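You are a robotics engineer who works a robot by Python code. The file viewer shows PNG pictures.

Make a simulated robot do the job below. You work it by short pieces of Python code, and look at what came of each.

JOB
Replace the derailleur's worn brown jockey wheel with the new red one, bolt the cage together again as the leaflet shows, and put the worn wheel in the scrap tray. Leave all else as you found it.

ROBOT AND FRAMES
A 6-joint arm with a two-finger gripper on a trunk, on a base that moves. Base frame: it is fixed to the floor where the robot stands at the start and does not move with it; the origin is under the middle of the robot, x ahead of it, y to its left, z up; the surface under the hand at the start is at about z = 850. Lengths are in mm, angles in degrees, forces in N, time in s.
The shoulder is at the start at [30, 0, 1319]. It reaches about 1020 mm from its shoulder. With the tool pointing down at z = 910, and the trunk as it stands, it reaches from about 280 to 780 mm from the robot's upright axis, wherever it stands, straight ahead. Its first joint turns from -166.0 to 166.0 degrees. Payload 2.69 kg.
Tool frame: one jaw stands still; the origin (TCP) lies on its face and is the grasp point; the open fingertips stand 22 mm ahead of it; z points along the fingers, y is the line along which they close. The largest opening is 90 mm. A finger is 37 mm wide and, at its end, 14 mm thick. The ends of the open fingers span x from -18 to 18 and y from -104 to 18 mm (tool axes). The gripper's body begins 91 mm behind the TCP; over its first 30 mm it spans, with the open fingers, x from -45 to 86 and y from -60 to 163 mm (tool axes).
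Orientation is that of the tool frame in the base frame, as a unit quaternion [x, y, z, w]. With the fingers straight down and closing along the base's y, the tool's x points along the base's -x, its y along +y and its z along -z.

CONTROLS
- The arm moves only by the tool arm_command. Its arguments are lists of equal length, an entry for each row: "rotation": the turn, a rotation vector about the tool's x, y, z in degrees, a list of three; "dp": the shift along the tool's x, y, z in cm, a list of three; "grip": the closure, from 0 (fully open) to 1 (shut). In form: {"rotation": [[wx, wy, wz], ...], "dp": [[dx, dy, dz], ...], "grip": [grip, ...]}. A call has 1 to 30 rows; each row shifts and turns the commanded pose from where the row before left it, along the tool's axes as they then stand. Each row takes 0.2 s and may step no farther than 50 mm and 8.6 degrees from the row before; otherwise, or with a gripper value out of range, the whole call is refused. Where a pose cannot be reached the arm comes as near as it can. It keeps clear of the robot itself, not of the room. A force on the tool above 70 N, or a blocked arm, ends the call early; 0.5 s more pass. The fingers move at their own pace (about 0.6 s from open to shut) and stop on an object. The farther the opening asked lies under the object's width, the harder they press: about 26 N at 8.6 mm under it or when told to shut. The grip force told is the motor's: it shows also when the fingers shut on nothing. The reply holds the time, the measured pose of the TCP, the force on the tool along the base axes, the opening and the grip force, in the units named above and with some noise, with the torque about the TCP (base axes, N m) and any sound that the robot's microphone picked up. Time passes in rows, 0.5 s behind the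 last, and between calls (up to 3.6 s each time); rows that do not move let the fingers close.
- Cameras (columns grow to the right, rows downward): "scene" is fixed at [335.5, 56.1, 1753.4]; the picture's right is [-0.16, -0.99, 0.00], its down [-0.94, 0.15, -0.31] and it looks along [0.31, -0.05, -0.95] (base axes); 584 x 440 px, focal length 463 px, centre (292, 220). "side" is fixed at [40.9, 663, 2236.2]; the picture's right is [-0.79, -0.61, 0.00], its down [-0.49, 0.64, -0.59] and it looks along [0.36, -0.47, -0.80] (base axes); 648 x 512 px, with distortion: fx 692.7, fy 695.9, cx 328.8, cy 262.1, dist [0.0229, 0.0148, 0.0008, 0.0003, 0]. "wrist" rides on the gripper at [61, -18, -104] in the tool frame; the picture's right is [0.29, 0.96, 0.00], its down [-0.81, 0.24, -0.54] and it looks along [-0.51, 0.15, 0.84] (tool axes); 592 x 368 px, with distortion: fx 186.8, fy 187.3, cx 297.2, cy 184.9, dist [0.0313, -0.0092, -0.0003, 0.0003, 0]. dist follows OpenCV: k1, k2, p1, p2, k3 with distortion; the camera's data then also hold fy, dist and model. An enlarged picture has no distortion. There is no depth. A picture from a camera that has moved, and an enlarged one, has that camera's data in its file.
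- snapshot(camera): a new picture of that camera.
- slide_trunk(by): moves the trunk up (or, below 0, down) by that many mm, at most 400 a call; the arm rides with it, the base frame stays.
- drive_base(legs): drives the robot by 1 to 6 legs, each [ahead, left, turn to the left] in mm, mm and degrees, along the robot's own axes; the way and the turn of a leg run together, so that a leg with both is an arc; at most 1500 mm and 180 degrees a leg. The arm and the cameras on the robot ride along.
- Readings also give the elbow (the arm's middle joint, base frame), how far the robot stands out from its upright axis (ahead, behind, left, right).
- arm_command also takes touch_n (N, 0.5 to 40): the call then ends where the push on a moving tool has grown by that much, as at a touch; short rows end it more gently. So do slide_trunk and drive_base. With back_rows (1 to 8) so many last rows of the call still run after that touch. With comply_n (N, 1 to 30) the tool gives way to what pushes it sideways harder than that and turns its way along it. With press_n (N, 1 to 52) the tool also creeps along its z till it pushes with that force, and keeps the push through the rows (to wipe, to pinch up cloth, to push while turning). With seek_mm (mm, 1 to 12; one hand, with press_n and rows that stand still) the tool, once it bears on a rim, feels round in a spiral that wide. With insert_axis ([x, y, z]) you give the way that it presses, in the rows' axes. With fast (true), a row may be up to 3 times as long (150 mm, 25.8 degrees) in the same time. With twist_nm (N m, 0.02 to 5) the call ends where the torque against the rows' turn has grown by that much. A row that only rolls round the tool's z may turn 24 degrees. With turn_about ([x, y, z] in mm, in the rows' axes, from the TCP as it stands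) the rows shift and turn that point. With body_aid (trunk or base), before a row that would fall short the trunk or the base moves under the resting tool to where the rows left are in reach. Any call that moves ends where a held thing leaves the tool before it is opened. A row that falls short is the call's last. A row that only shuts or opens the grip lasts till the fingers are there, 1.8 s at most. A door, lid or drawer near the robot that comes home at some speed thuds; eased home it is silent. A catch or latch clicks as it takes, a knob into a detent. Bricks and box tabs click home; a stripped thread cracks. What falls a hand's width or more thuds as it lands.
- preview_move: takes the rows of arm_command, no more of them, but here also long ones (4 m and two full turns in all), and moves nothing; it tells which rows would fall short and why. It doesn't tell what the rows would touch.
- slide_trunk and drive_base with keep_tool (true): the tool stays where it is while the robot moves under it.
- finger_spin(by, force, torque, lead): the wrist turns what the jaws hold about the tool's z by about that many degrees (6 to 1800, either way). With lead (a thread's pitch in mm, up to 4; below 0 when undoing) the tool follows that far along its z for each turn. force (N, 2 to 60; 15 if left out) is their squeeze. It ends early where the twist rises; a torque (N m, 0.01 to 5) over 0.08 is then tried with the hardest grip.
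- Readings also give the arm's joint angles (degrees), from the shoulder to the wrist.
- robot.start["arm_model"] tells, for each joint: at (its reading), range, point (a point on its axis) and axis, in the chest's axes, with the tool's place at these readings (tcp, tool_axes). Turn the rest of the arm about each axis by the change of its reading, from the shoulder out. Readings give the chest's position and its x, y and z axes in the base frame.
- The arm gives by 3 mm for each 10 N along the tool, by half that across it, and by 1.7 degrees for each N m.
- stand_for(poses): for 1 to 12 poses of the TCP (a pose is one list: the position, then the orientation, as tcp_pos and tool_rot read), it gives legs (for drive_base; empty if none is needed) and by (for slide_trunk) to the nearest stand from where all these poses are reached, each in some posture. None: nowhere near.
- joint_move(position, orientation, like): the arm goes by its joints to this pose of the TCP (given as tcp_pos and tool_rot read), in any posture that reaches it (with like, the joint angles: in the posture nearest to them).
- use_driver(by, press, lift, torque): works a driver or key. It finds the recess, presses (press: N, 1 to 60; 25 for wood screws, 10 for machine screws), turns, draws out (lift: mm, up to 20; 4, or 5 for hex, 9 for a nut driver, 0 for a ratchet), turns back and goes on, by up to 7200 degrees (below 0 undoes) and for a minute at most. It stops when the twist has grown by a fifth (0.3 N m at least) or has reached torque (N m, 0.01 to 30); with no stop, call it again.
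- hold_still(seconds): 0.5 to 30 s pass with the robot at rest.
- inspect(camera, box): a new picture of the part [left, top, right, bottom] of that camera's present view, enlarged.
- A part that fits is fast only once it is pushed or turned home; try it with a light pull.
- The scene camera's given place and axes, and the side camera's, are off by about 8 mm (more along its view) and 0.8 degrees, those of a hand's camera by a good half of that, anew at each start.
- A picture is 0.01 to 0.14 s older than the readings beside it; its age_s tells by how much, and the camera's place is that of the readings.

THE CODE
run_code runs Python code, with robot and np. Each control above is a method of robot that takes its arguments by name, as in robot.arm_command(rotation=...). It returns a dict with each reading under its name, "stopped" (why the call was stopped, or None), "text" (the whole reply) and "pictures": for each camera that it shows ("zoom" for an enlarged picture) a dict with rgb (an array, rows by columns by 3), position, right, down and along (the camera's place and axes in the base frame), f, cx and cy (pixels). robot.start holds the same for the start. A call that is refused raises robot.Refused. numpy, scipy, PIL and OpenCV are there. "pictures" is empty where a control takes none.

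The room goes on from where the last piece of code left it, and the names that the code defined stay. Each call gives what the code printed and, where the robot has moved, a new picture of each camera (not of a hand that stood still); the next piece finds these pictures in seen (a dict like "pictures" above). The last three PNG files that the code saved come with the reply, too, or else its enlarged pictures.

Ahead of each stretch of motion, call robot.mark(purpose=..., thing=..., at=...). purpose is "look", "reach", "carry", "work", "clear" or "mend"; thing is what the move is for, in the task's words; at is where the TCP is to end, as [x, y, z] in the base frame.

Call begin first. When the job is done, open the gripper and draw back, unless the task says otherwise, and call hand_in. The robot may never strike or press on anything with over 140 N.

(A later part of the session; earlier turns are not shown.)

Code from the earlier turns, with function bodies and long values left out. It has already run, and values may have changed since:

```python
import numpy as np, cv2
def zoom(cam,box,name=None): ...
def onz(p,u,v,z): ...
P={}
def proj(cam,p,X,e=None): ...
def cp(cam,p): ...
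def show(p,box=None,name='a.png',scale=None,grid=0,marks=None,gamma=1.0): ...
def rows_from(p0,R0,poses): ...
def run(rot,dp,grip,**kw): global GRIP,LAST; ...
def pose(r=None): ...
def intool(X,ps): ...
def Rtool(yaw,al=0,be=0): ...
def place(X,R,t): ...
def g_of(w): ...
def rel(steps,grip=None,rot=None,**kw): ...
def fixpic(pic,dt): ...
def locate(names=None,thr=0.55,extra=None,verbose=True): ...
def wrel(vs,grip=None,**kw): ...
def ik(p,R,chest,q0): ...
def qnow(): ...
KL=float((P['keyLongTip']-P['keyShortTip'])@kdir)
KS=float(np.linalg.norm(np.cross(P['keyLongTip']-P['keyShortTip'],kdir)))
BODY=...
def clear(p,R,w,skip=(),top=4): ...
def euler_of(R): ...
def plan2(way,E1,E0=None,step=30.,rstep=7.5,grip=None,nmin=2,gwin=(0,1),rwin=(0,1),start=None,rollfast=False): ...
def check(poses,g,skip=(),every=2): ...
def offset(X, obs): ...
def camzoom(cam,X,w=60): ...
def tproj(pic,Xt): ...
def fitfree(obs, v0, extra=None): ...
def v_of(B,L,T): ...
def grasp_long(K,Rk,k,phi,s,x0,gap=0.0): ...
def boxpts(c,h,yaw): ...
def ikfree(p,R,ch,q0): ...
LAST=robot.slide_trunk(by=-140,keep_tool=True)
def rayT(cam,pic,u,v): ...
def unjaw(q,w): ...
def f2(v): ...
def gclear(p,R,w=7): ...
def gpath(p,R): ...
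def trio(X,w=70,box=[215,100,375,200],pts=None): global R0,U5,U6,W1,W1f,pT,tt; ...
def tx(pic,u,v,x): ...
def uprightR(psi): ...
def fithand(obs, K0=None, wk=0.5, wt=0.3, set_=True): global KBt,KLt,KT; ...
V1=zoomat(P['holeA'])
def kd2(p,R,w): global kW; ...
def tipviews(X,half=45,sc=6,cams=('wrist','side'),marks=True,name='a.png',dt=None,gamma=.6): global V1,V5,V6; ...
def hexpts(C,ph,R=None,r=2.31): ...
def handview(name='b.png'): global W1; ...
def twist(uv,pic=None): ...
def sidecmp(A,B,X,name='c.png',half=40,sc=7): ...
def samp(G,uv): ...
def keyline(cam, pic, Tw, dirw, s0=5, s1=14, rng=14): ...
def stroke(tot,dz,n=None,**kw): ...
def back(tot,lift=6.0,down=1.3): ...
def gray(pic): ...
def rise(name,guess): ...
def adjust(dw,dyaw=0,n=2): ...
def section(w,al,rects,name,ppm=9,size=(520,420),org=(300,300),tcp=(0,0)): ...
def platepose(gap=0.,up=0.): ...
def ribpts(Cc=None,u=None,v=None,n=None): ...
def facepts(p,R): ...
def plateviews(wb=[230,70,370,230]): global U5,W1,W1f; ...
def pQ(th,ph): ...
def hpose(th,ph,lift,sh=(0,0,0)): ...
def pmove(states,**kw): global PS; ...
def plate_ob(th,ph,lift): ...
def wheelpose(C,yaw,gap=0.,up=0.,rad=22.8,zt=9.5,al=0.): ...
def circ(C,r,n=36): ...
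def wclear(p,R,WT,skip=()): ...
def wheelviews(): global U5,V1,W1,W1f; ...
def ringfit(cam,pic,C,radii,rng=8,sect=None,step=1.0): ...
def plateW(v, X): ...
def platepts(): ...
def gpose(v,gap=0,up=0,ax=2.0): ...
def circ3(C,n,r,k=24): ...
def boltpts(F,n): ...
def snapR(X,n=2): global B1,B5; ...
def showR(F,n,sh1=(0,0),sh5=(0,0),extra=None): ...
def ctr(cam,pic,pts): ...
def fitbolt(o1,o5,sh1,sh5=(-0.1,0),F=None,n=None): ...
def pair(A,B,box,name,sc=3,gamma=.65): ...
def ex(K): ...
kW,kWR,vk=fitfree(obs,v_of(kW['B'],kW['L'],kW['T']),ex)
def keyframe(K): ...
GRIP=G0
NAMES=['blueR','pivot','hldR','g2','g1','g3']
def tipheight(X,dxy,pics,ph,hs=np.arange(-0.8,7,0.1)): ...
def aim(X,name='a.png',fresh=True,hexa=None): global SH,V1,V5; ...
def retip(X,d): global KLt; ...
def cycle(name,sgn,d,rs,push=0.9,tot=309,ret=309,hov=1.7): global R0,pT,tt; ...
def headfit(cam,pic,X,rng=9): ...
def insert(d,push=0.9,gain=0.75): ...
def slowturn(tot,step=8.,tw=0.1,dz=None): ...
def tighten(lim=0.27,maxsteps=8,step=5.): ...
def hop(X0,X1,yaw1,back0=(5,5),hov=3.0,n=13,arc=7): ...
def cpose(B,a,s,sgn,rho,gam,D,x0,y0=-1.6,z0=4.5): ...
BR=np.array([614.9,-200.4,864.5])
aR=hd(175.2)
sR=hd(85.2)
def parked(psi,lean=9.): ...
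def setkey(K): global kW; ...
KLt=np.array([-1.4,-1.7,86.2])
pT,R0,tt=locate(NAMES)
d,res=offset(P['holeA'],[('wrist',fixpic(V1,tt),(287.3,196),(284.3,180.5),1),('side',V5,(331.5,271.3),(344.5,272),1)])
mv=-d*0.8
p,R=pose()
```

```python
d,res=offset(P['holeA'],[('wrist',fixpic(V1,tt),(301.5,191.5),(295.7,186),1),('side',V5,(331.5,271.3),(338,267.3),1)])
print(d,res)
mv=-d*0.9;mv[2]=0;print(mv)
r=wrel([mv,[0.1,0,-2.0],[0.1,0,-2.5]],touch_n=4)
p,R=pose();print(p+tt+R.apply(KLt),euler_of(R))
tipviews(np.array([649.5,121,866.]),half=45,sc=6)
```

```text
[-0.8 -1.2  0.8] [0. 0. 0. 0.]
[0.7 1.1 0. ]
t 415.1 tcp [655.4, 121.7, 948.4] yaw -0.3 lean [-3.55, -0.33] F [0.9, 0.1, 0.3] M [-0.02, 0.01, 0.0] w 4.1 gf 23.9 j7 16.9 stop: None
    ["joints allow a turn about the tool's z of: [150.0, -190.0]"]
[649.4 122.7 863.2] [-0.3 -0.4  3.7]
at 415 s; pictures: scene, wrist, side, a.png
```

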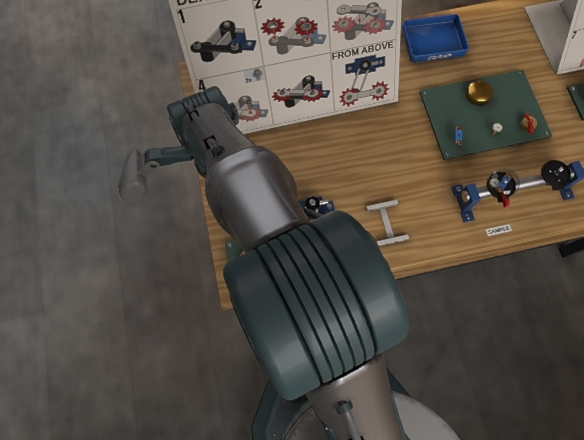

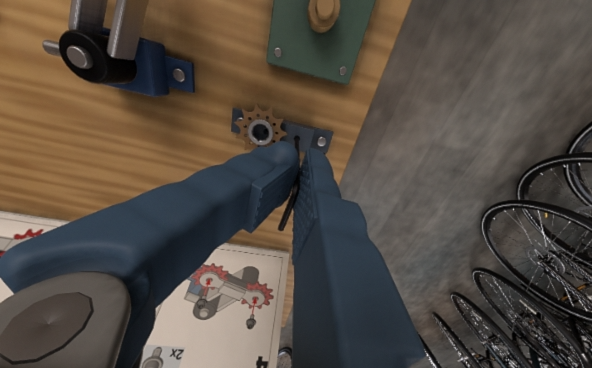

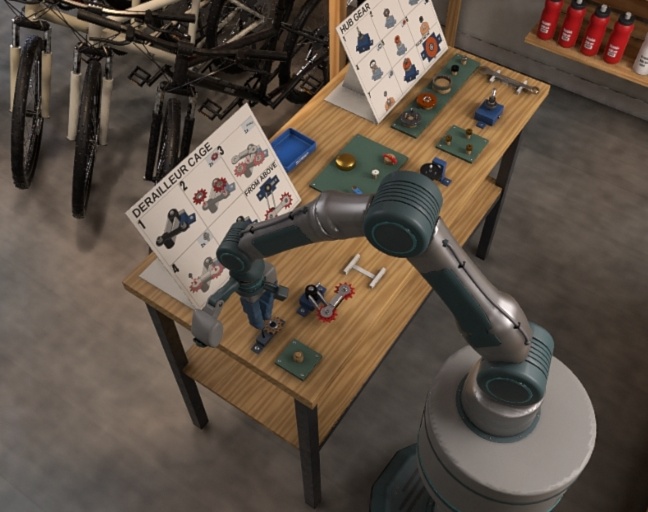

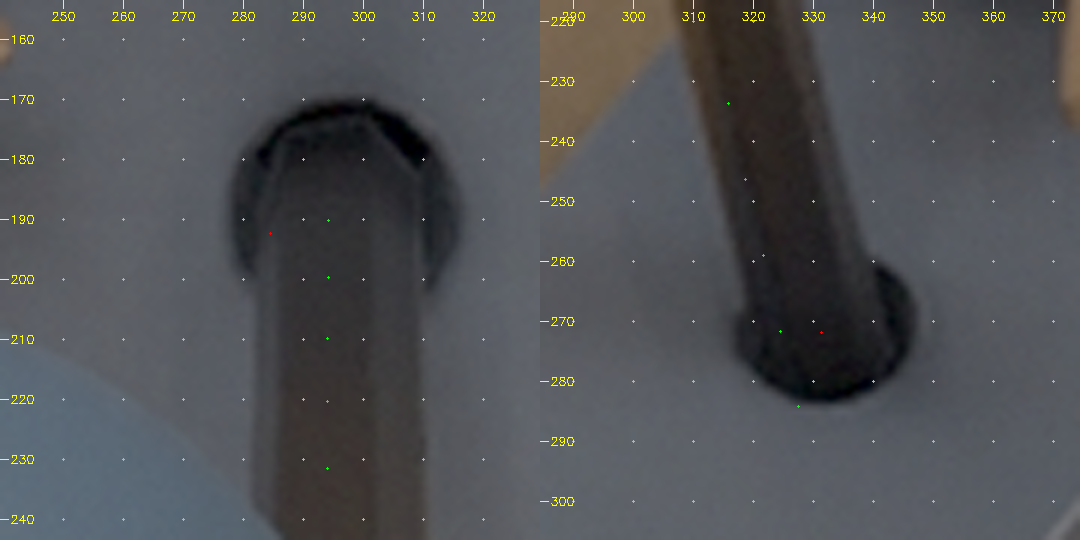

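```python
p,R=pose();E0=euler_of(R);tip0=p+R.apply(KLt)
poses=[]
for dx,dy,dz,be in [(-0.1,0,-3.0,4.5),(-0.3,0,-6.0,5.6),(-0.5,0,-8.3,6.5)]:
    Q=Rtool(E0[0],E0[1],be);poses.append((place(tip0+[dx,dy,dz],Q,KLt),Q))
rot,dp=rows_from(p,R,poses)
robot.mark(purpose='carry',thing='hex key into the holder hole',at=(poses[-1][0]).tolist())
r=run(rot,dp,[1.0]*len(rot),touch_n=4)
p,R=pose();print(p+tt+R.apply(KLt),euler_of(R))
tipviews(np.array([649.5,121,866.]),half=45,sc=6);handview()
```

```text
t 416.1 tcp [657.8, 122.3, 939.6] yaw -0.3 lean [-6.41, -0.21] F [-1.9, -0.1, -0.6] M [-0.02, 0.1, 0.01] w 4.1 gf 23.1 j7 15.8 stop: None
    ["joints allow a turn about the tool's z of: [150.0, -180.0]"]
[649.4 123.2 853.7] [-0.2 -0.3  6.4]
at 416 s; pictures: scene, wrist, side, a.png, b.png
```

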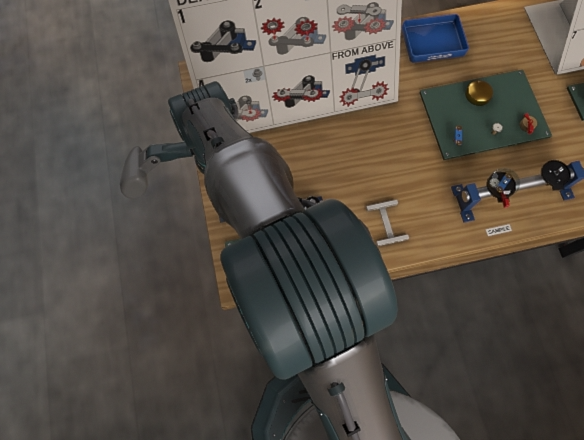

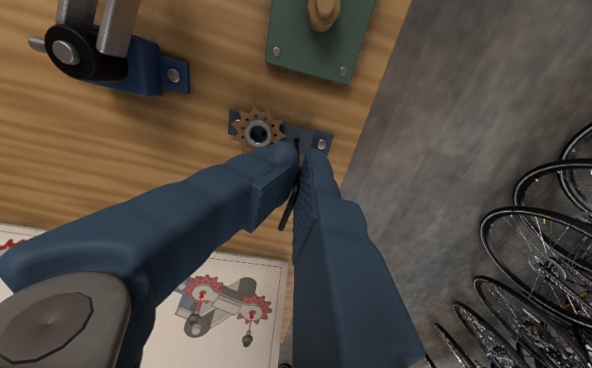

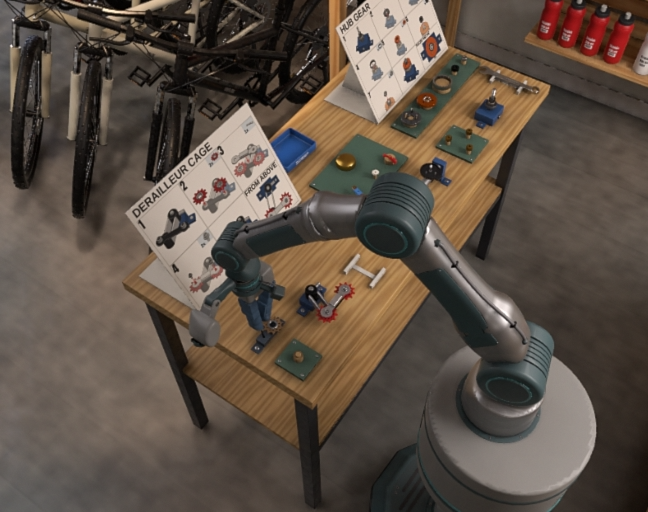

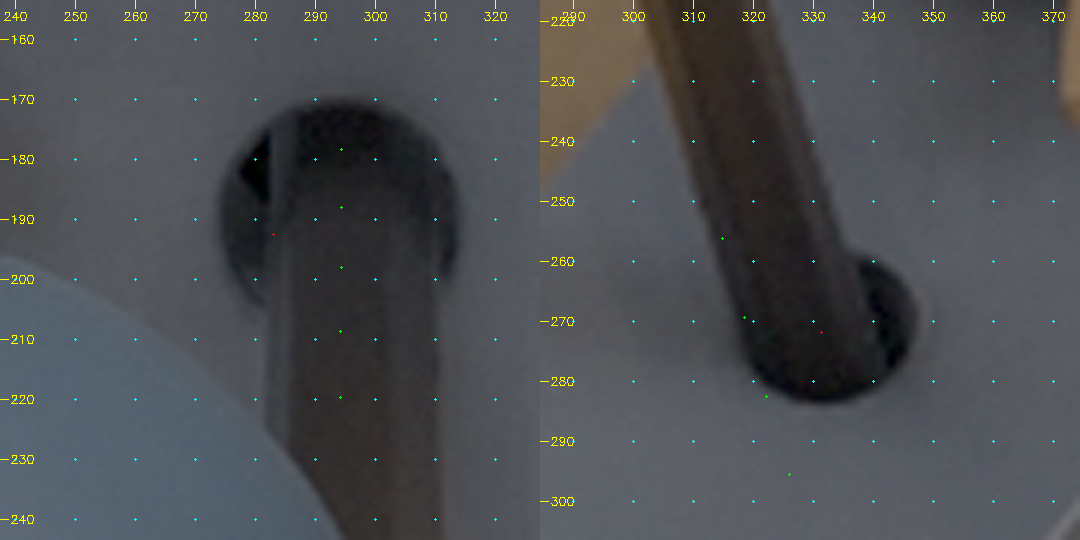

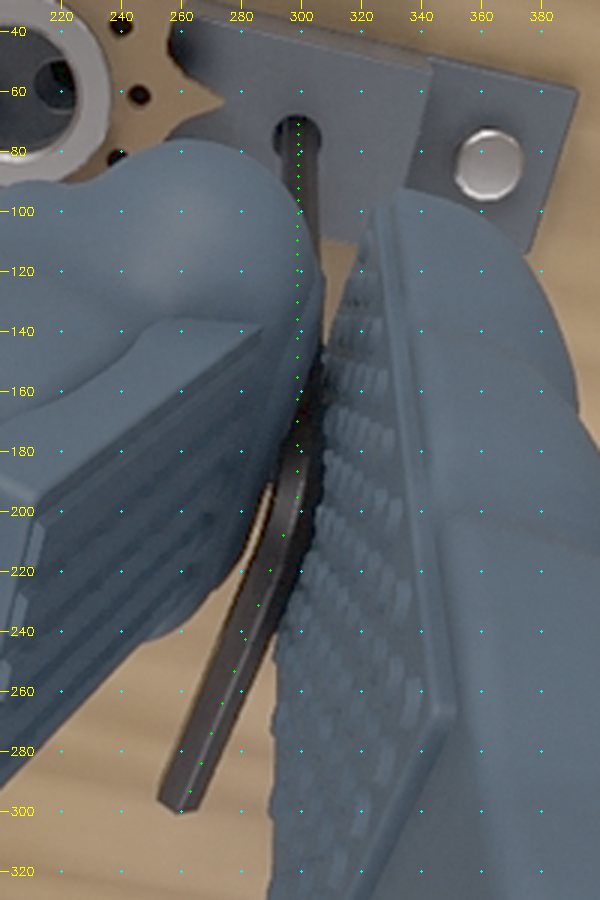

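```python
p,R=pose()
robot.mark(purpose='clear',thing='hex key in the holder',at=(p+R.apply([0,2,-42])).tolist())
g=g_of(20)
r=rel([[0,0,0],[0,1,0],[0,1,-5],[0,0,-16],[0,0,-15],[0,0,-6]],grip=[g]*6)
K,a,s=parked(0);setkey(K)
pT,R0,t2=locate(NAMES)
W1=zoom('wrist',[215,90,375,260])
KP=np.vstack([np.linspace(K['L'],K['B'],20),np.linspace(K['B'],K['T'],8)])
show(W1,None,'b.png',scale=2,grid=20,gamma=.6,marks=[(proj('wrist',fixpic(W1,tt),KP),(0,255,0))])
V5=camzoom('side',np.array([660,121,905.]),100)
show(V5,None,'a.png',scale=2,grid=20,gamma=.6,marks=[(proj('side',V5,KP),(0,255,0))])
```

```text
t 417.9 tcp [663.8, 127.0, 982.2] yaw -0.3 lean [-6.41, -0.21] F [0.2, 0.8, 0.2] M [-0.01, 0.0, -0.01] w 19.9 gf 0.1 j7 16.2 stop: None
    ["joints allow a turn about the tool's z of: [150.0, -180.0]"]
fix [-0.   1.6 -0.1] [('g2', 0.56)] [0.]
at 418 s; pictures: scene, wrist, side, b.png, a.png
```

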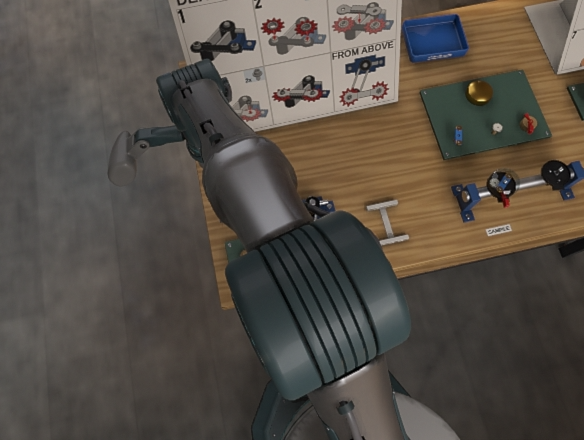

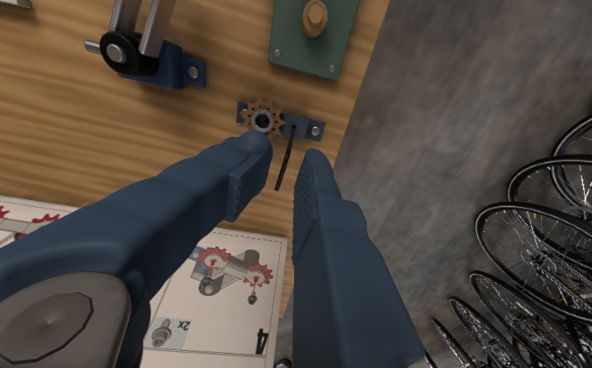

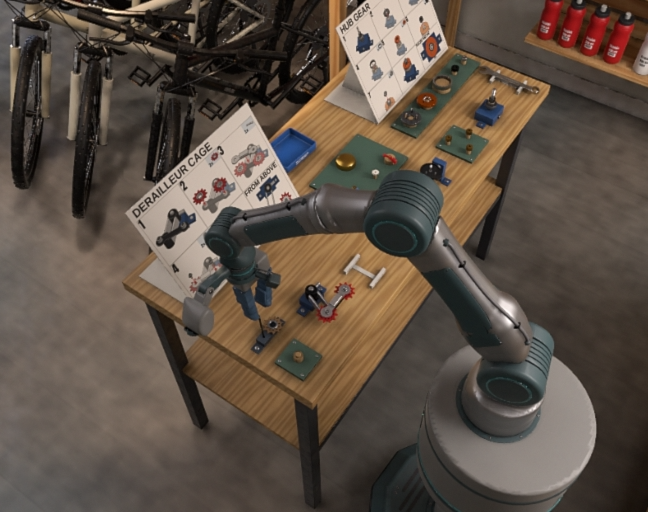

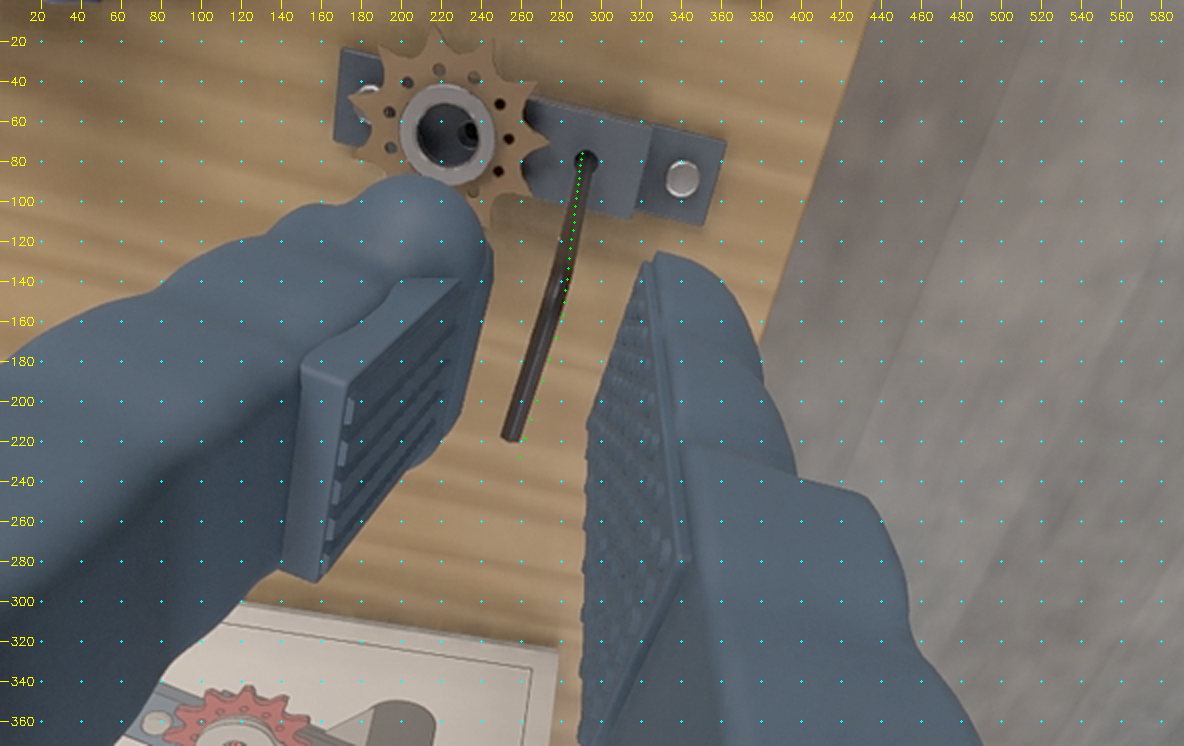

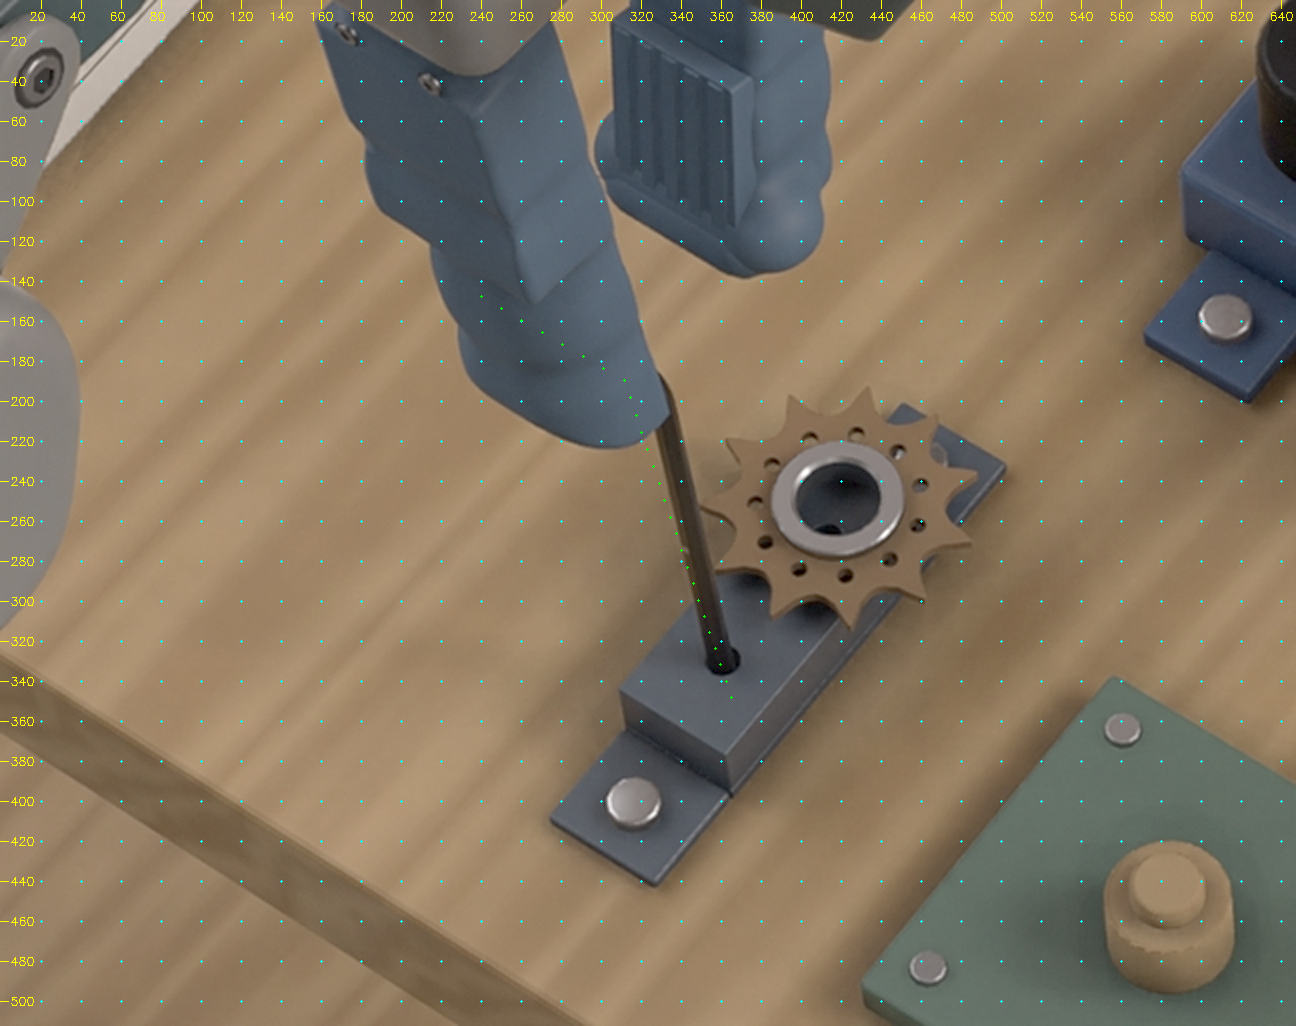

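```python
show(W1,[230,60,330,240],'b.png',scale=5,grid=10,gamma=.6)
show(V5,[310,170,390,350],'a.png',scale=5,grid=10,gamma=.6)
Xh=onz(cp('wrist',W1),292.5,80,866.5);print('hole seen',Xh,'dt',P['holeA']-Xh)
print(onz(cp('side',V5),360.5,329.5,866.5))
```

```text
hole seen [649.4 119.3 866.5] dt [0.1 1.8 0. ]
[649.5 121.  866.5]
at 418 s; pictures: b.png, a.png
```

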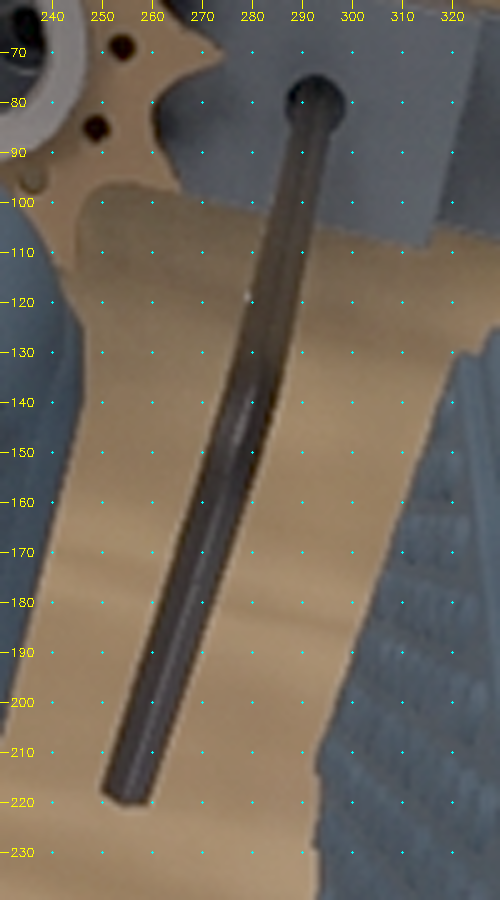

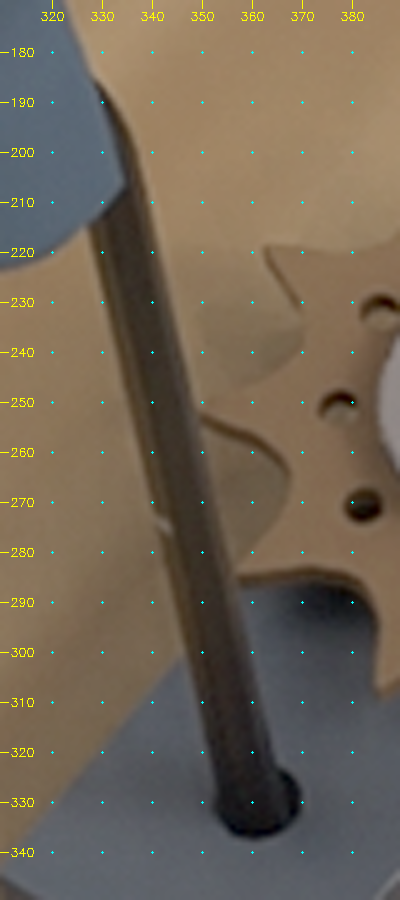

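```python
tt=P['holeA']-Xh
Wf=fixpic(W1,tt)
obs=[('wrist',Wf,'T',(254.6,218.3),1),('wrist',Wf,'BT',(267,180),1),('wrist',Wf,'BT',(273.5,160),1),('wrist',Wf,'BL',(284,120),1),('wrist',Wf,'BL',(290.4,90),1),
     ('side',V5,'BL',(334,220),1),('side',V5,'BL',(346,270),1),('side',V5,'BL',(357.5,320),1)]
def ex2(K):
    a=(K['L']-K['B'])/KL;c=K['L']-a*6.0
    return [(K['L'][2]-854.7)*3,(c[0]-649.5)*1.5,(c[1]-121)*1.5]
K,Rk,v=fitfree(obs,v_of(kW['B'],kW['L'],kW['T']),ex2);setkey(K)
a=(K['L']-K['B'])/KL;s=(K['T']-K['B'])/KS;print(a.round(3),s.round(3),np.degrees(np.arccos(-a[2])),np.degrees(np.arctan2(s[1],s[0])))
ch=np.array(LAST['chest position']);print(ch,qnow())
for gam in (35,40,45,50,55):
  for D,x0 in ((42,-3),(42,-6),(38,-3)):
    p1,R1=cpose(K['B'],a,s,1,0,gam,D,x0)
    p2,R2=cpose(BR+[0,0,10],aR,sR,1,0,gam,D,x0)
    q1,e1=ik(p1-tt,R1,ch,qnow()+[0,0,0,0,0,90]);q2,e2=ik(p2-tt,R2,ch,qnow())
    print(gam,D,x0,p1.round(1),euler_of(R1).round(0),clear(p1+R1.apply([0,3.4,0]),R1,16,top=3),round(e1,1),q1.round(0),'|',p2.round(0),euler_of(R2).round(0),clear(p2,R2,4,top=2),round(e2,1),q2.round(0))
```

```text
{'B': [659.0, 118.0, 946.4], 'L': [648.8, 121.3, 854.8], 'T': [692.3, 117.0, 942.7]} [ 0.2 -0.5 -0.1 -0.1  0.3  0.4 -0.3 -0.4  0.   0.3 -0.1  0.1]
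[-0.1  0.  -1. ] [ 1.  -0.  -0.1] 6.67799714971417 -1.6458213034917057
[ 113.7  -39.7 1080.6] [-17.   31.1  94.6   1.8  60.3  16.2]
35 42 -3 [656.3 124.4 906.6] [-92.  -6. -33.] [(2.1, 'fix', 'key'), (9.1, 'mov', 'key'), (13.5, 'fix', 'holder')] 0.0 [-28.  46.  88. -27.  71. 132.] | [ 575. -195.  880.] [-5. -0. 55.] [(2.7, 'fix', 'bench'), (2.8, 'fix', 'cross')] 0.0 [16. 59. 78. -9. 98. -8.]
35 42 -6 [656.2 126.9 905. ] [-92.  -6. -33.] [(2.1, 'fix', 'key'), (9.1, 'mov', 'key'), (11.9, 'fix', 'holder')] 0.0 [-28.  46.  88. -27.  71. 132.] | [ 573. -195.  882.] [-5. -0. 55.] [(4.8, 'fix', 'cross'), (5.2, 'fix', 'bench')] 0.0 [16. 58. 78. -9. 98. -8.]
35 38 -3 [656.7 124.2 910.6] [-92.  -6. -33.] [(2.1, 'fix', 'key'), (9.1, 'mov', 'key'), (17.5, 'fix', 'holder')] 0.0 [-28.  45.  88. -27.  71. 132.] | [ 579. -196.  880.] [-5. -0. 55.] [(2.7, 'fix', 'bench'), (3.0, 'fix', 'cross')] 0.0 [16. 59. 77. -9. 99. -8.]
40 42 -3 [656.3 124.6 906.2] [-92.  -6. -38.] [(2.1, 'fix', 'key'), (9.1, 'mov', 'key'), (13.1, 'fix', 'holder')] 0.0 [-29.  48.  87. -30.  75. 134.] | [ 575. -195.  880.] [-5.  0. 50.] [(2.2, 'fix', 'bench'), (2.6, 'fix', 'cross')] 0.0 [16. 56. 82. -8. 92. -8.]
40 42 -6 [656.1 126.9 904.4] [-92.  -6. -38.] [(2.1, 'fix', 'key'), (9.1, 'mov', 'key'), (11.2, 'fix', 'holder')] 0.0 [-30.  48.  86. -30.  75. 135.] | [ 573. -195.  882.] [-5.  0. 50.] [(4.5, 'fix', 'bench'), (4.5, 'fix', 'cross')] 0.0 [16. 55. 82. -8. 92. -8.]
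40 38 -3 [656.7 124.4 910.2] [-92.  -6. -38.] [(2.1, 'fix', 'key'), (9.1, 'mov', 'key'), (17.0, 'fix', 'holder')] 0.0 [-29.  47.  87. -30.  75. 134.] | [ 579. -196.  880.] [-5.  0. 50.] [(2.2, 'fix', 'bench'), (2.9, 'fix', 'cross')] 0.0 [16. 56. 81. -8. 93. -8.]
45 42 -3 [656.2 124.7 905.8] [-92.  -6. -43.] [(2.1, 'fix', 'key'), (9.2, 'mov', 'key'), (12.8, 'fix', 'holder')] 0.0 [-31.  50.  85. -33.  78. 136.] | [ 574. -195.  880.] [-5.  0. 45.] [(1.9, 'fix', 'bench'), (2.6, 'fix', 'cross')] 0.0 [16. 52. 85. -8. 87. -8.]
45 42 -6 [656.  126.9 903.7] [-92.  -6. -43.] [(2.1, 'fix', 'key'), (9.1, 'mov', 'key'), (10.7, 'fix', 'holder')] 0.0 [-31.  50.  85. -33.  78. 136.] | [ 572. -195.  882.] [-5.  0. 45.] [(4.1, 'fix', 'bench'), (4.3, 'fix', 'cross')] 0.0 [16. 52. 86. -8. 87. -8.]
45 38 -3 [656.7 124.5 909.7] [-92.  -6. -43.] [(2.1, 'fix', 'key'), (9.2, 'mov', 'key'), (16.7, 'fix', 'holder')] 0.0 [-31.  49.  85. -33.  79. 136.] | [ 578. -196.  880.] [-5.  0. 45.] [(1.9, 'fix', 'bench'), (2.9, 'fix', 'cross')] 0.0 [16. 53. 84. -8. 87. -8.]
50 42 -3 [656.2 124.8 905.3] [-92.  -6. -48.] [(2.1, 'fix', 'key'), (9.2, 'mov', 'key'), (12.6, 'fix', 'holder')] 0.0 [-32.  52.  83. -36.  82. 138.] | [ 574. -195.  880.] [-5. -0. 40.] [(1.8, 'fix', 'bench'), (2.6, 'fix', 'cross')] 0.0 [16. 49. 89. -7. 81. -8.]
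50 42 -6 [656.  126.8 903.1] [-92.  -6. -48.] [(2.1, 'fix', 'key'), (9.1, 'mov', 'key'), (10.4, 'fix', 'holder')] 0.0 [-32.  52.  83. -35.  82. 138.] | [ 571. -195.  882.] [-5. -0. 40.] [(3.7, 'fix', 'bench'), (4.1, 'fix', 'cross')] 0.0 [16. 49. 90. -8. 81. -8.]
50 38 -3 [656.6 124.6 909.3] [-92.  -6. -48.] [(2.1, 'fix', 'key'), (9.2, 'mov', 'key'), (15.5, 'fix', 'worn')] 0.0 [-32.  52.  83. -36.  82. 138.] | [ 578. -196.  880.] [-5. -0. 40.] [(1.8, 'fix', 'bench'), (2.9, 'fix', 'cross')] 0.0 [16. 50. 88. -7. 82. -8.]
55 42 -3 [656.1 124.8 904.8] [-92.  -6. -53.] [(2.1, 'fix', 'key'), (9.1, 'mov', 'key'), (11.2, 'fix', 'worn')] 0.0 [-33.  54.  82. -38.  86. 139.] | [ 573. -195.  880.] [-5.  0. 35.] [(1.8, 'fix', 'bench'), (2.7, 'fix', 'cross')] 0.0 [17. 46. 93. -7. 75. -8.]
55 42 -6 [655.9 126.6 902.4] [-92.  -6. -53.] [(2.1, 'fix', 'key'), (9.1, 'mov', 'key'), (10.3, 'fix', 'holder')] 0.0 [-33.  54.  81. -38.  86. 139.] | [ 571. -195.  882.] [-5.  0. 35.] [(3.5, 'fix', 'bench'), (4.0, 'fix', 'cross')] 0.0 [17. 46. 94. -7. 75. -8.]
55 38 -3 [656.6 124.7 908.8] [-92.  -6. -53.] [(2.1, 'fix', 'key'), (9.1, 'mov', 'key'), (14.4, 'fix', 'worn')] 0.0 [-33.  54.  82. -38.  86. 139.] | [ 577. -196.  880.] [-5.  0. 35.] [(1.8, 'fix', 'bench'), (3.0, 'fix', 'cross')] 0.0 [17. 47. 92. -7. 76. -8.]
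at 418 s; pictures: none, as the robot has not moved
```

```python
GAM,DD,X0=50,42,-5
p1,R1=cpose(K['B'],a,s,1,0,GAM,DD,X0,y0=-7.0);E1=euler_of(R1);print(p1,E1)
p,R=pose();print(p,euler_of(R))
def tcheck(poses,g,skip=(),every=1):
    return check([(q+tt,Q) for q,Q in poses],g,skip,every)
best=[]
for wy1,wz1,back,rw in [(165,975,38,(0.03,0.78)),(165,970,35,(0.05,0.8)),(170,965,40,(0.05,0.8)),(160,972,32,(0.05,0.8))]:
    pre=p1-R1.apply([0,0,back])
    way=[np.array([662,wy1,wz1])-tt,pre-tt+[0,4,0],p1-tt]
    rot,dp,g,poses=plan2(way,E1,step=14,rstep=7,rwin=rw)
    print(wy1,wz1,back,rw);tcheck(poses,g)
    print([clear(q+tt,Q,20,top=1)[0] for q,Q in poses][::2])
```

```text
[661.4 126.  903.2] [-91.6  -6.4 -48.1]
[663.3 125.6 982.9] [-0.3 -0.3  6.4]
165 975 38 (0.03, 0.78)
rows 25 clear (4.1, 'fix', 'key', 24) ik err 0.0 end q [-32.   52.8  81.8 -35.6  82.6 137.5] min|j6| 46.0 max dq [ 1.6  3.2  4.   5.   5.5 10.5]
[(18.3, 'fix', 'key'), (20.8, 'mov', 'key'), (19.0, 'mov', 'key'), (18.9, 'mov', 'key'), (18.5, 'mov', 'key'), (14.4, 'mov', 'key'), (12.0, 'mov', 'key'), (15.2, 'mov', 'key'), (13.8, 'fix', 'key'), (6.6, 'fix', 'key'), (4.9, 'fix', 'key'), (4.5, 'fix', 'key'), (4.1, 'fix', 'key')]
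165 970 35 (0.05, 0.8)
rows 25 clear (4.1, 'fix', 'key', 24) ik err 0.0 end q [-32.   52.8  81.8 -35.6  82.6 137.5] min|j6| 46.0 max dq [ 1.6  3.1  3.9  5.1  5.4 10.7]
[(18.2, 'fix', 'key'), (20.0, 'mov', 'key'), (17.3, 'mov', 'key'), (15.8, 'mov', 'key'), (14.5, 'mov', 'key'), (11.2, 'mov', 'key'), (10.0, 'mov', 'key'), (13.0, 'mov', 'key'), (13.2, 'fix', 'key'), (5.7, 'fix', 'key'), (4.8, 'fix', 'key'), (4.5, 'fix', 'key'), (4.1, 'fix', 'key')]
170 965 40 (0.05, 0.8)
rows 25 clear (4.1, 'fix', 'key', 24) ik err 0.0 end q [-32.   52.8  81.8 -35.6  82.6 137.5] min|j6| 46.0 max dq [ 1.7  3.   3.8  5.1  5.3 10.8]
[(18.3, 'fix', 'key'), (19.3, 'mov', 'key'), (16.5, 'mov', 'key'), (15.4, 'mov', 'key'), (15.3, 'mov', 'key'), (14.2, 'mov', 'key'), (13.0, 'mov', 'key'), (14.7, 'mov', 'key'), (14.5, 'fix', 'key'), (6.2, 'fix', 'key'), (5.1, 'fix', 'key'), (4.7, 'fix', 'key'), (4.1, 'fix', 'key')]
160 972 32 (0.05, 0.8)
rows 25 clear (4.1, 'fix', 'key', 24) ik err 0.0 end q [-32.   52.8  81.8 -35.6  82.6 137.5] min|j6| 45.0 max dq [ 1.5  3.1  4.   5.2  5.5 10.8]
[(17.9, 'fix', 'key'), (20.2, 'mov', 'key'), (17.2, 'mov', 'key'), (15.0, 'mov', 'key'), (12.1, 'mov', 'key'), (7.7, 'mov', 'key'), (7.2, 'mov', 'key'), (11.4, 'mov', 'key'), (12.2, 'fix', 'key'), (5.4, 'fix', 'key'), (4.7, 'fix', 'key'), (4.4, 'fix', 'key'), (4.1, 'fix', 'key')]
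at 418 s; pictures: none, as the robot has not moved
```

```python
pre=p1-R1.apply([0,0,40])
way=[np.array([662,170,967])-tt,pre-tt+[0,4,0],p1-tt]
rot,dp,g,poses=plan2(way,E1,step=18,rstep=8.3,rwin=(0.04,0.8))
c,e=tcheck(poses,g)
bc=min(min((o for o in clear(q+tt,Q,20,top=80) if o[1]=='body')) for q,Q in poses);print(bc, BODY.min(0),BODY.max(0))
pv=robot.preview_move(rotation=rot,dp=dp,grip=g);print(pv['text'][:300])
if c>3.5 and bc[0]>20:
    robot.mark(purpose='reach',thing='hex key, by its shaft',at=(p1-tt).tolist())
    r=run(rot,dp,g)
    W1=zoom('wrist',[200,90,400,290])
    KP=np.vstack([np.linspace(K['L'],K['B'],20),np.linspace(K['B'],K['T'],8)])
    show(W1,None,'b.png',scale=2,grid=20,gamma=.6,marks=[(proj('wrist',fixpic(W1,tt),KP),(0,255,0))])
    V5=camzoom('side',np.array([660,121,905.]),100)
    show(V5,None,'a.png',scale=2,grid=20,gamma=.6,marks=[(proj('side',V5,KP),(0,255,0))])
```

```text
rows 21 clear (4.1, 'fix', 'key', 20) ik err 0.0 end q [-32.   52.8  81.8 -35.6  82.6 137.5] min|j6| 46.0 max dq [ 2.   3.6  4.5  6.   6.2 12.6]
(27.9, 'body', 'leaflet') [ -59.9  -60.  -299.9] [ 86. 163. -88.]
every row is in reach
t 422.5 tcp [661.6, 123.6, 901.8] yaw -91.8 lean [-5.48, -42.55] F [0.4, 0.0, 0.1] M [0.04, 0.0, 0.0] w 19.9 gf 0.1 j7 138.3 stop: None
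    ["joints allow a turn about the tool's z of: [30.0, -310.0]"]
at 423 s; pictures: scene, wrist, side, b.png, a.png
```

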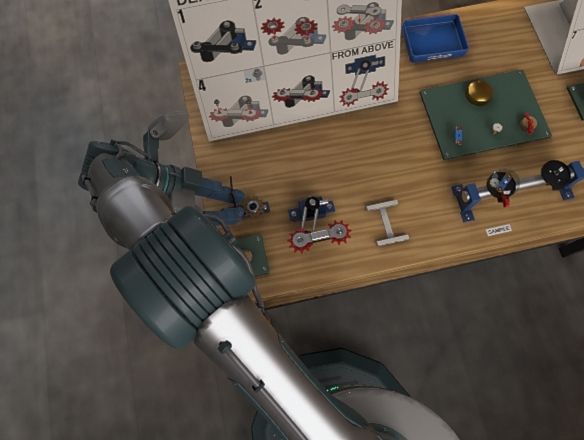

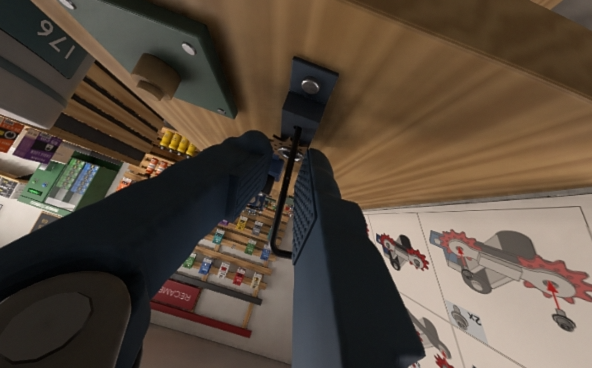

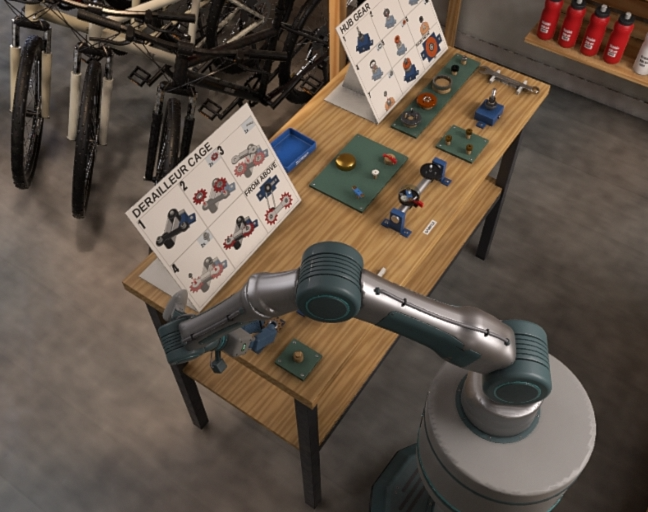

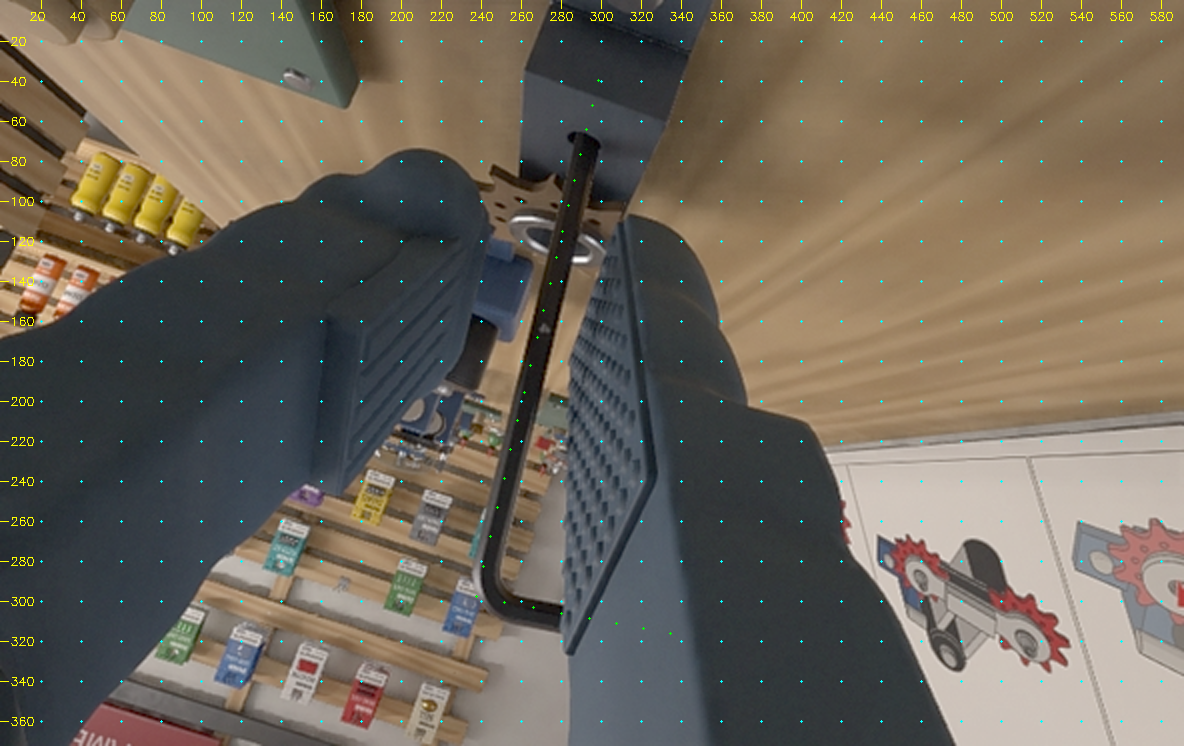

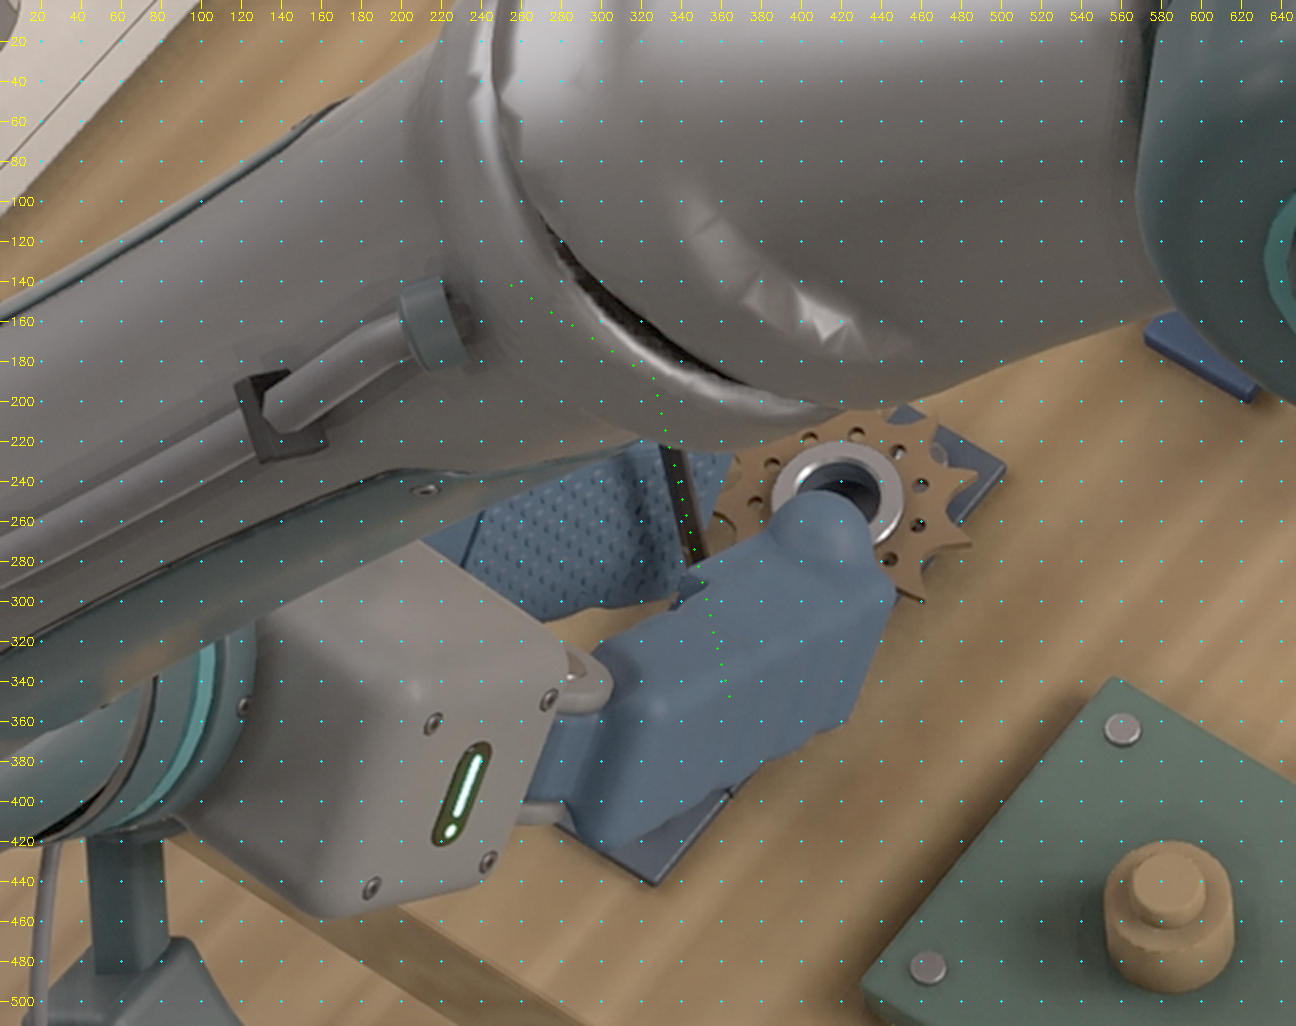

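```python
ps=pose();pt=(ps[0]+tt,ps[1])
print({n:intool(K[n],pt).round(1) for n in K}, intool(K['B']+a*42,pt))
Xh=onz(cp('wrist',W1),291.2,68.3,866.5);print('hole seen',Xh)
robot.mark(purpose='reach',thing='hex key, by its shaft',at=(ps[0]+ps[1].apply([0,-4.3,0])).tolist())
r=rel([[0,-2.5,0],[0,-1.8,0]])
W1=zoom('wrist',[200,90,400,290])
show(W1,[220,40,360,330],'b.png',scale=3,grid=20,gamma=.6,marks=[(proj('wrist',fixpic(W1,tt),KP),(0,255,0))])
ps=pose();pt=(ps[0]+tt,ps[1]);print(intool(K['B']+a*42,pt))
```

```text
{'B': array([-36.9,  -8.2, -22.7]), 'L': array([33.8, -8.4, 36.6]), 'T': array([-36.7,  25.4, -22.8])} [-4.7 -8.3  4.3]
hole seen [649.7 120.1 866.5]
t 423.2 tcp [658.2, 123.3, 900.5] yaw -91.8 lean [-5.48, -42.55] F [0.5, -0.9, 0.5] M [0.0, 0.01, -0.03] w 19.9 gf 0.0 j7 138.6 stop: None
    ["joints allow a turn about the tool's z of: [30.0, -310.0]"]
[-5.5 -4.1  3.1]
at 423 s; pictures: scene, wrist, side, b.png
```

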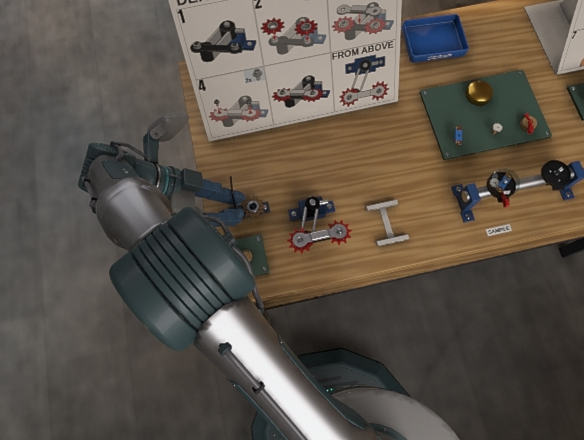

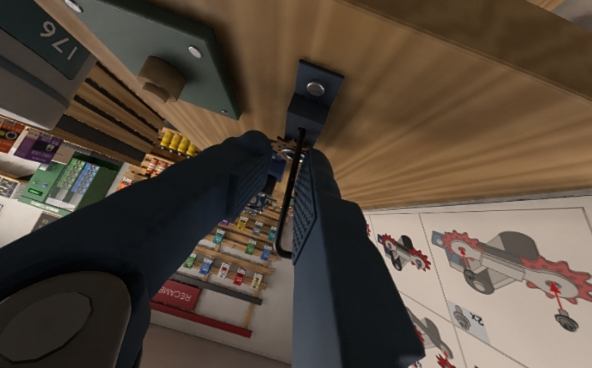

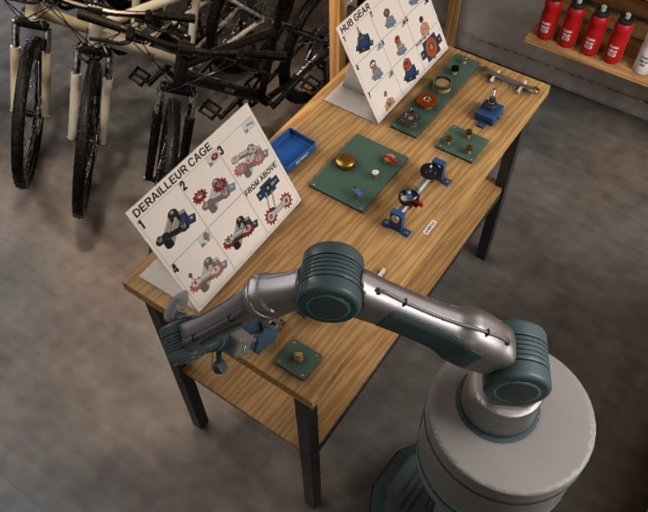

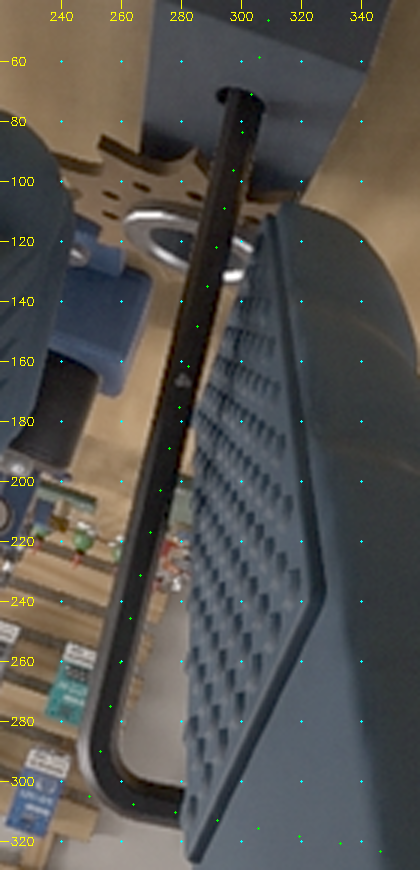

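```python
for y in (-1.6,-3,-4.5):
    print(y,tproj(W1,np.array([[-37,y,-23],[-20,y,-8.8],[-5.3,y,3.6],[10,y,16.4],[25,y,29]])).round(1).tolist())
show(W1,[235,60,335,320],'b.png',scale=4,grid=10,gamma=.5,marks=[(tproj(W1,np.linspace([-37,-1.6,-23],[25,-1.6,29],25)),(0,255,0)),(tproj(W1,np.linspace([-37,-4.5,-23],[25,-4.5,29],25)),(255,0,0))])
```

```text
-1.6 [[257.2, 302.6], [272.6, 235.6], [285.3, 180.4], [297.9, 125.7], [309.7, 74.6]]
-3 [[253.0, 301.8], [268.6, 234.7], [281.4, 179.4], [294.1, 124.7], [306.0, 73.5]]
-4.5 [[248.6, 300.9], [264.3, 233.7], [277.2, 178.3], [290.0, 123.6], [302.0, 72.2]]
at 423 s; pictures: b.png
```

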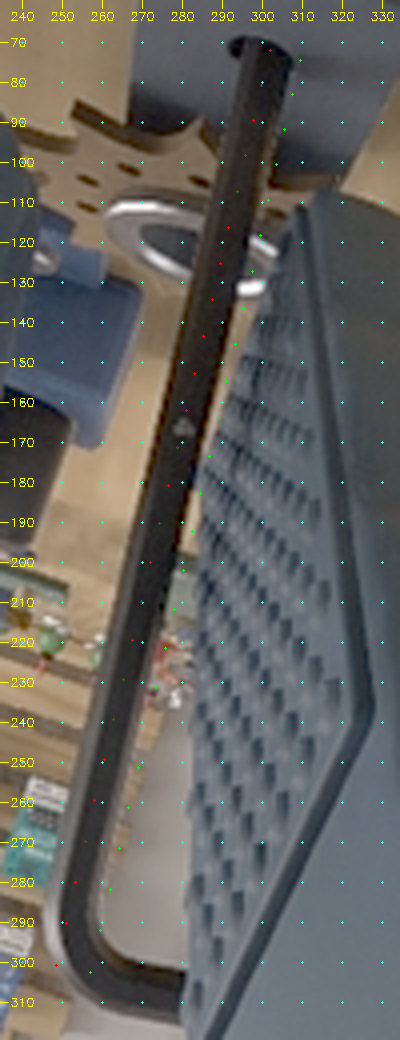

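```python
r=rel([[0,-3.1,0],[0,0,0],[0,0,0],[0,0,0]],grip=[GRIP,GRIP,1.0,1.0])
W1=zoom('wrist',[200,90,400,290])
show(W1,[220,40,360,330],'b.png',scale=3,grid=20,gamma=.5,marks=[(tproj(W1,np.linspace([-37,-1.6,-23],[25,-1.6,29],25)),(0,255,0))])
V6=camzoom('scene',np.array([665,121,930.]),60)
show(V6,None,'a.png',scale=2,grid=20,gamma=.6,marks=[(proj('scene',V6,KP),(0,255,0))])
```

```text
t 424.6 tcp [656.0, 123.9, 902.4] yaw -91.9 lean [-5.39, -42.64] F [1.8, 0.3, 0.9] M [-0.03, -0.11, 0.01] w 4.2 gf 23.6 j7 139.1 stop: None
    ['mean force: [1.13, 0.0, -0.07]', "joints allow a turn about the tool's z of: [30.0, -310.0]"]
at 425 s; pictures: scene, wrist, side, b.png, a.png
```

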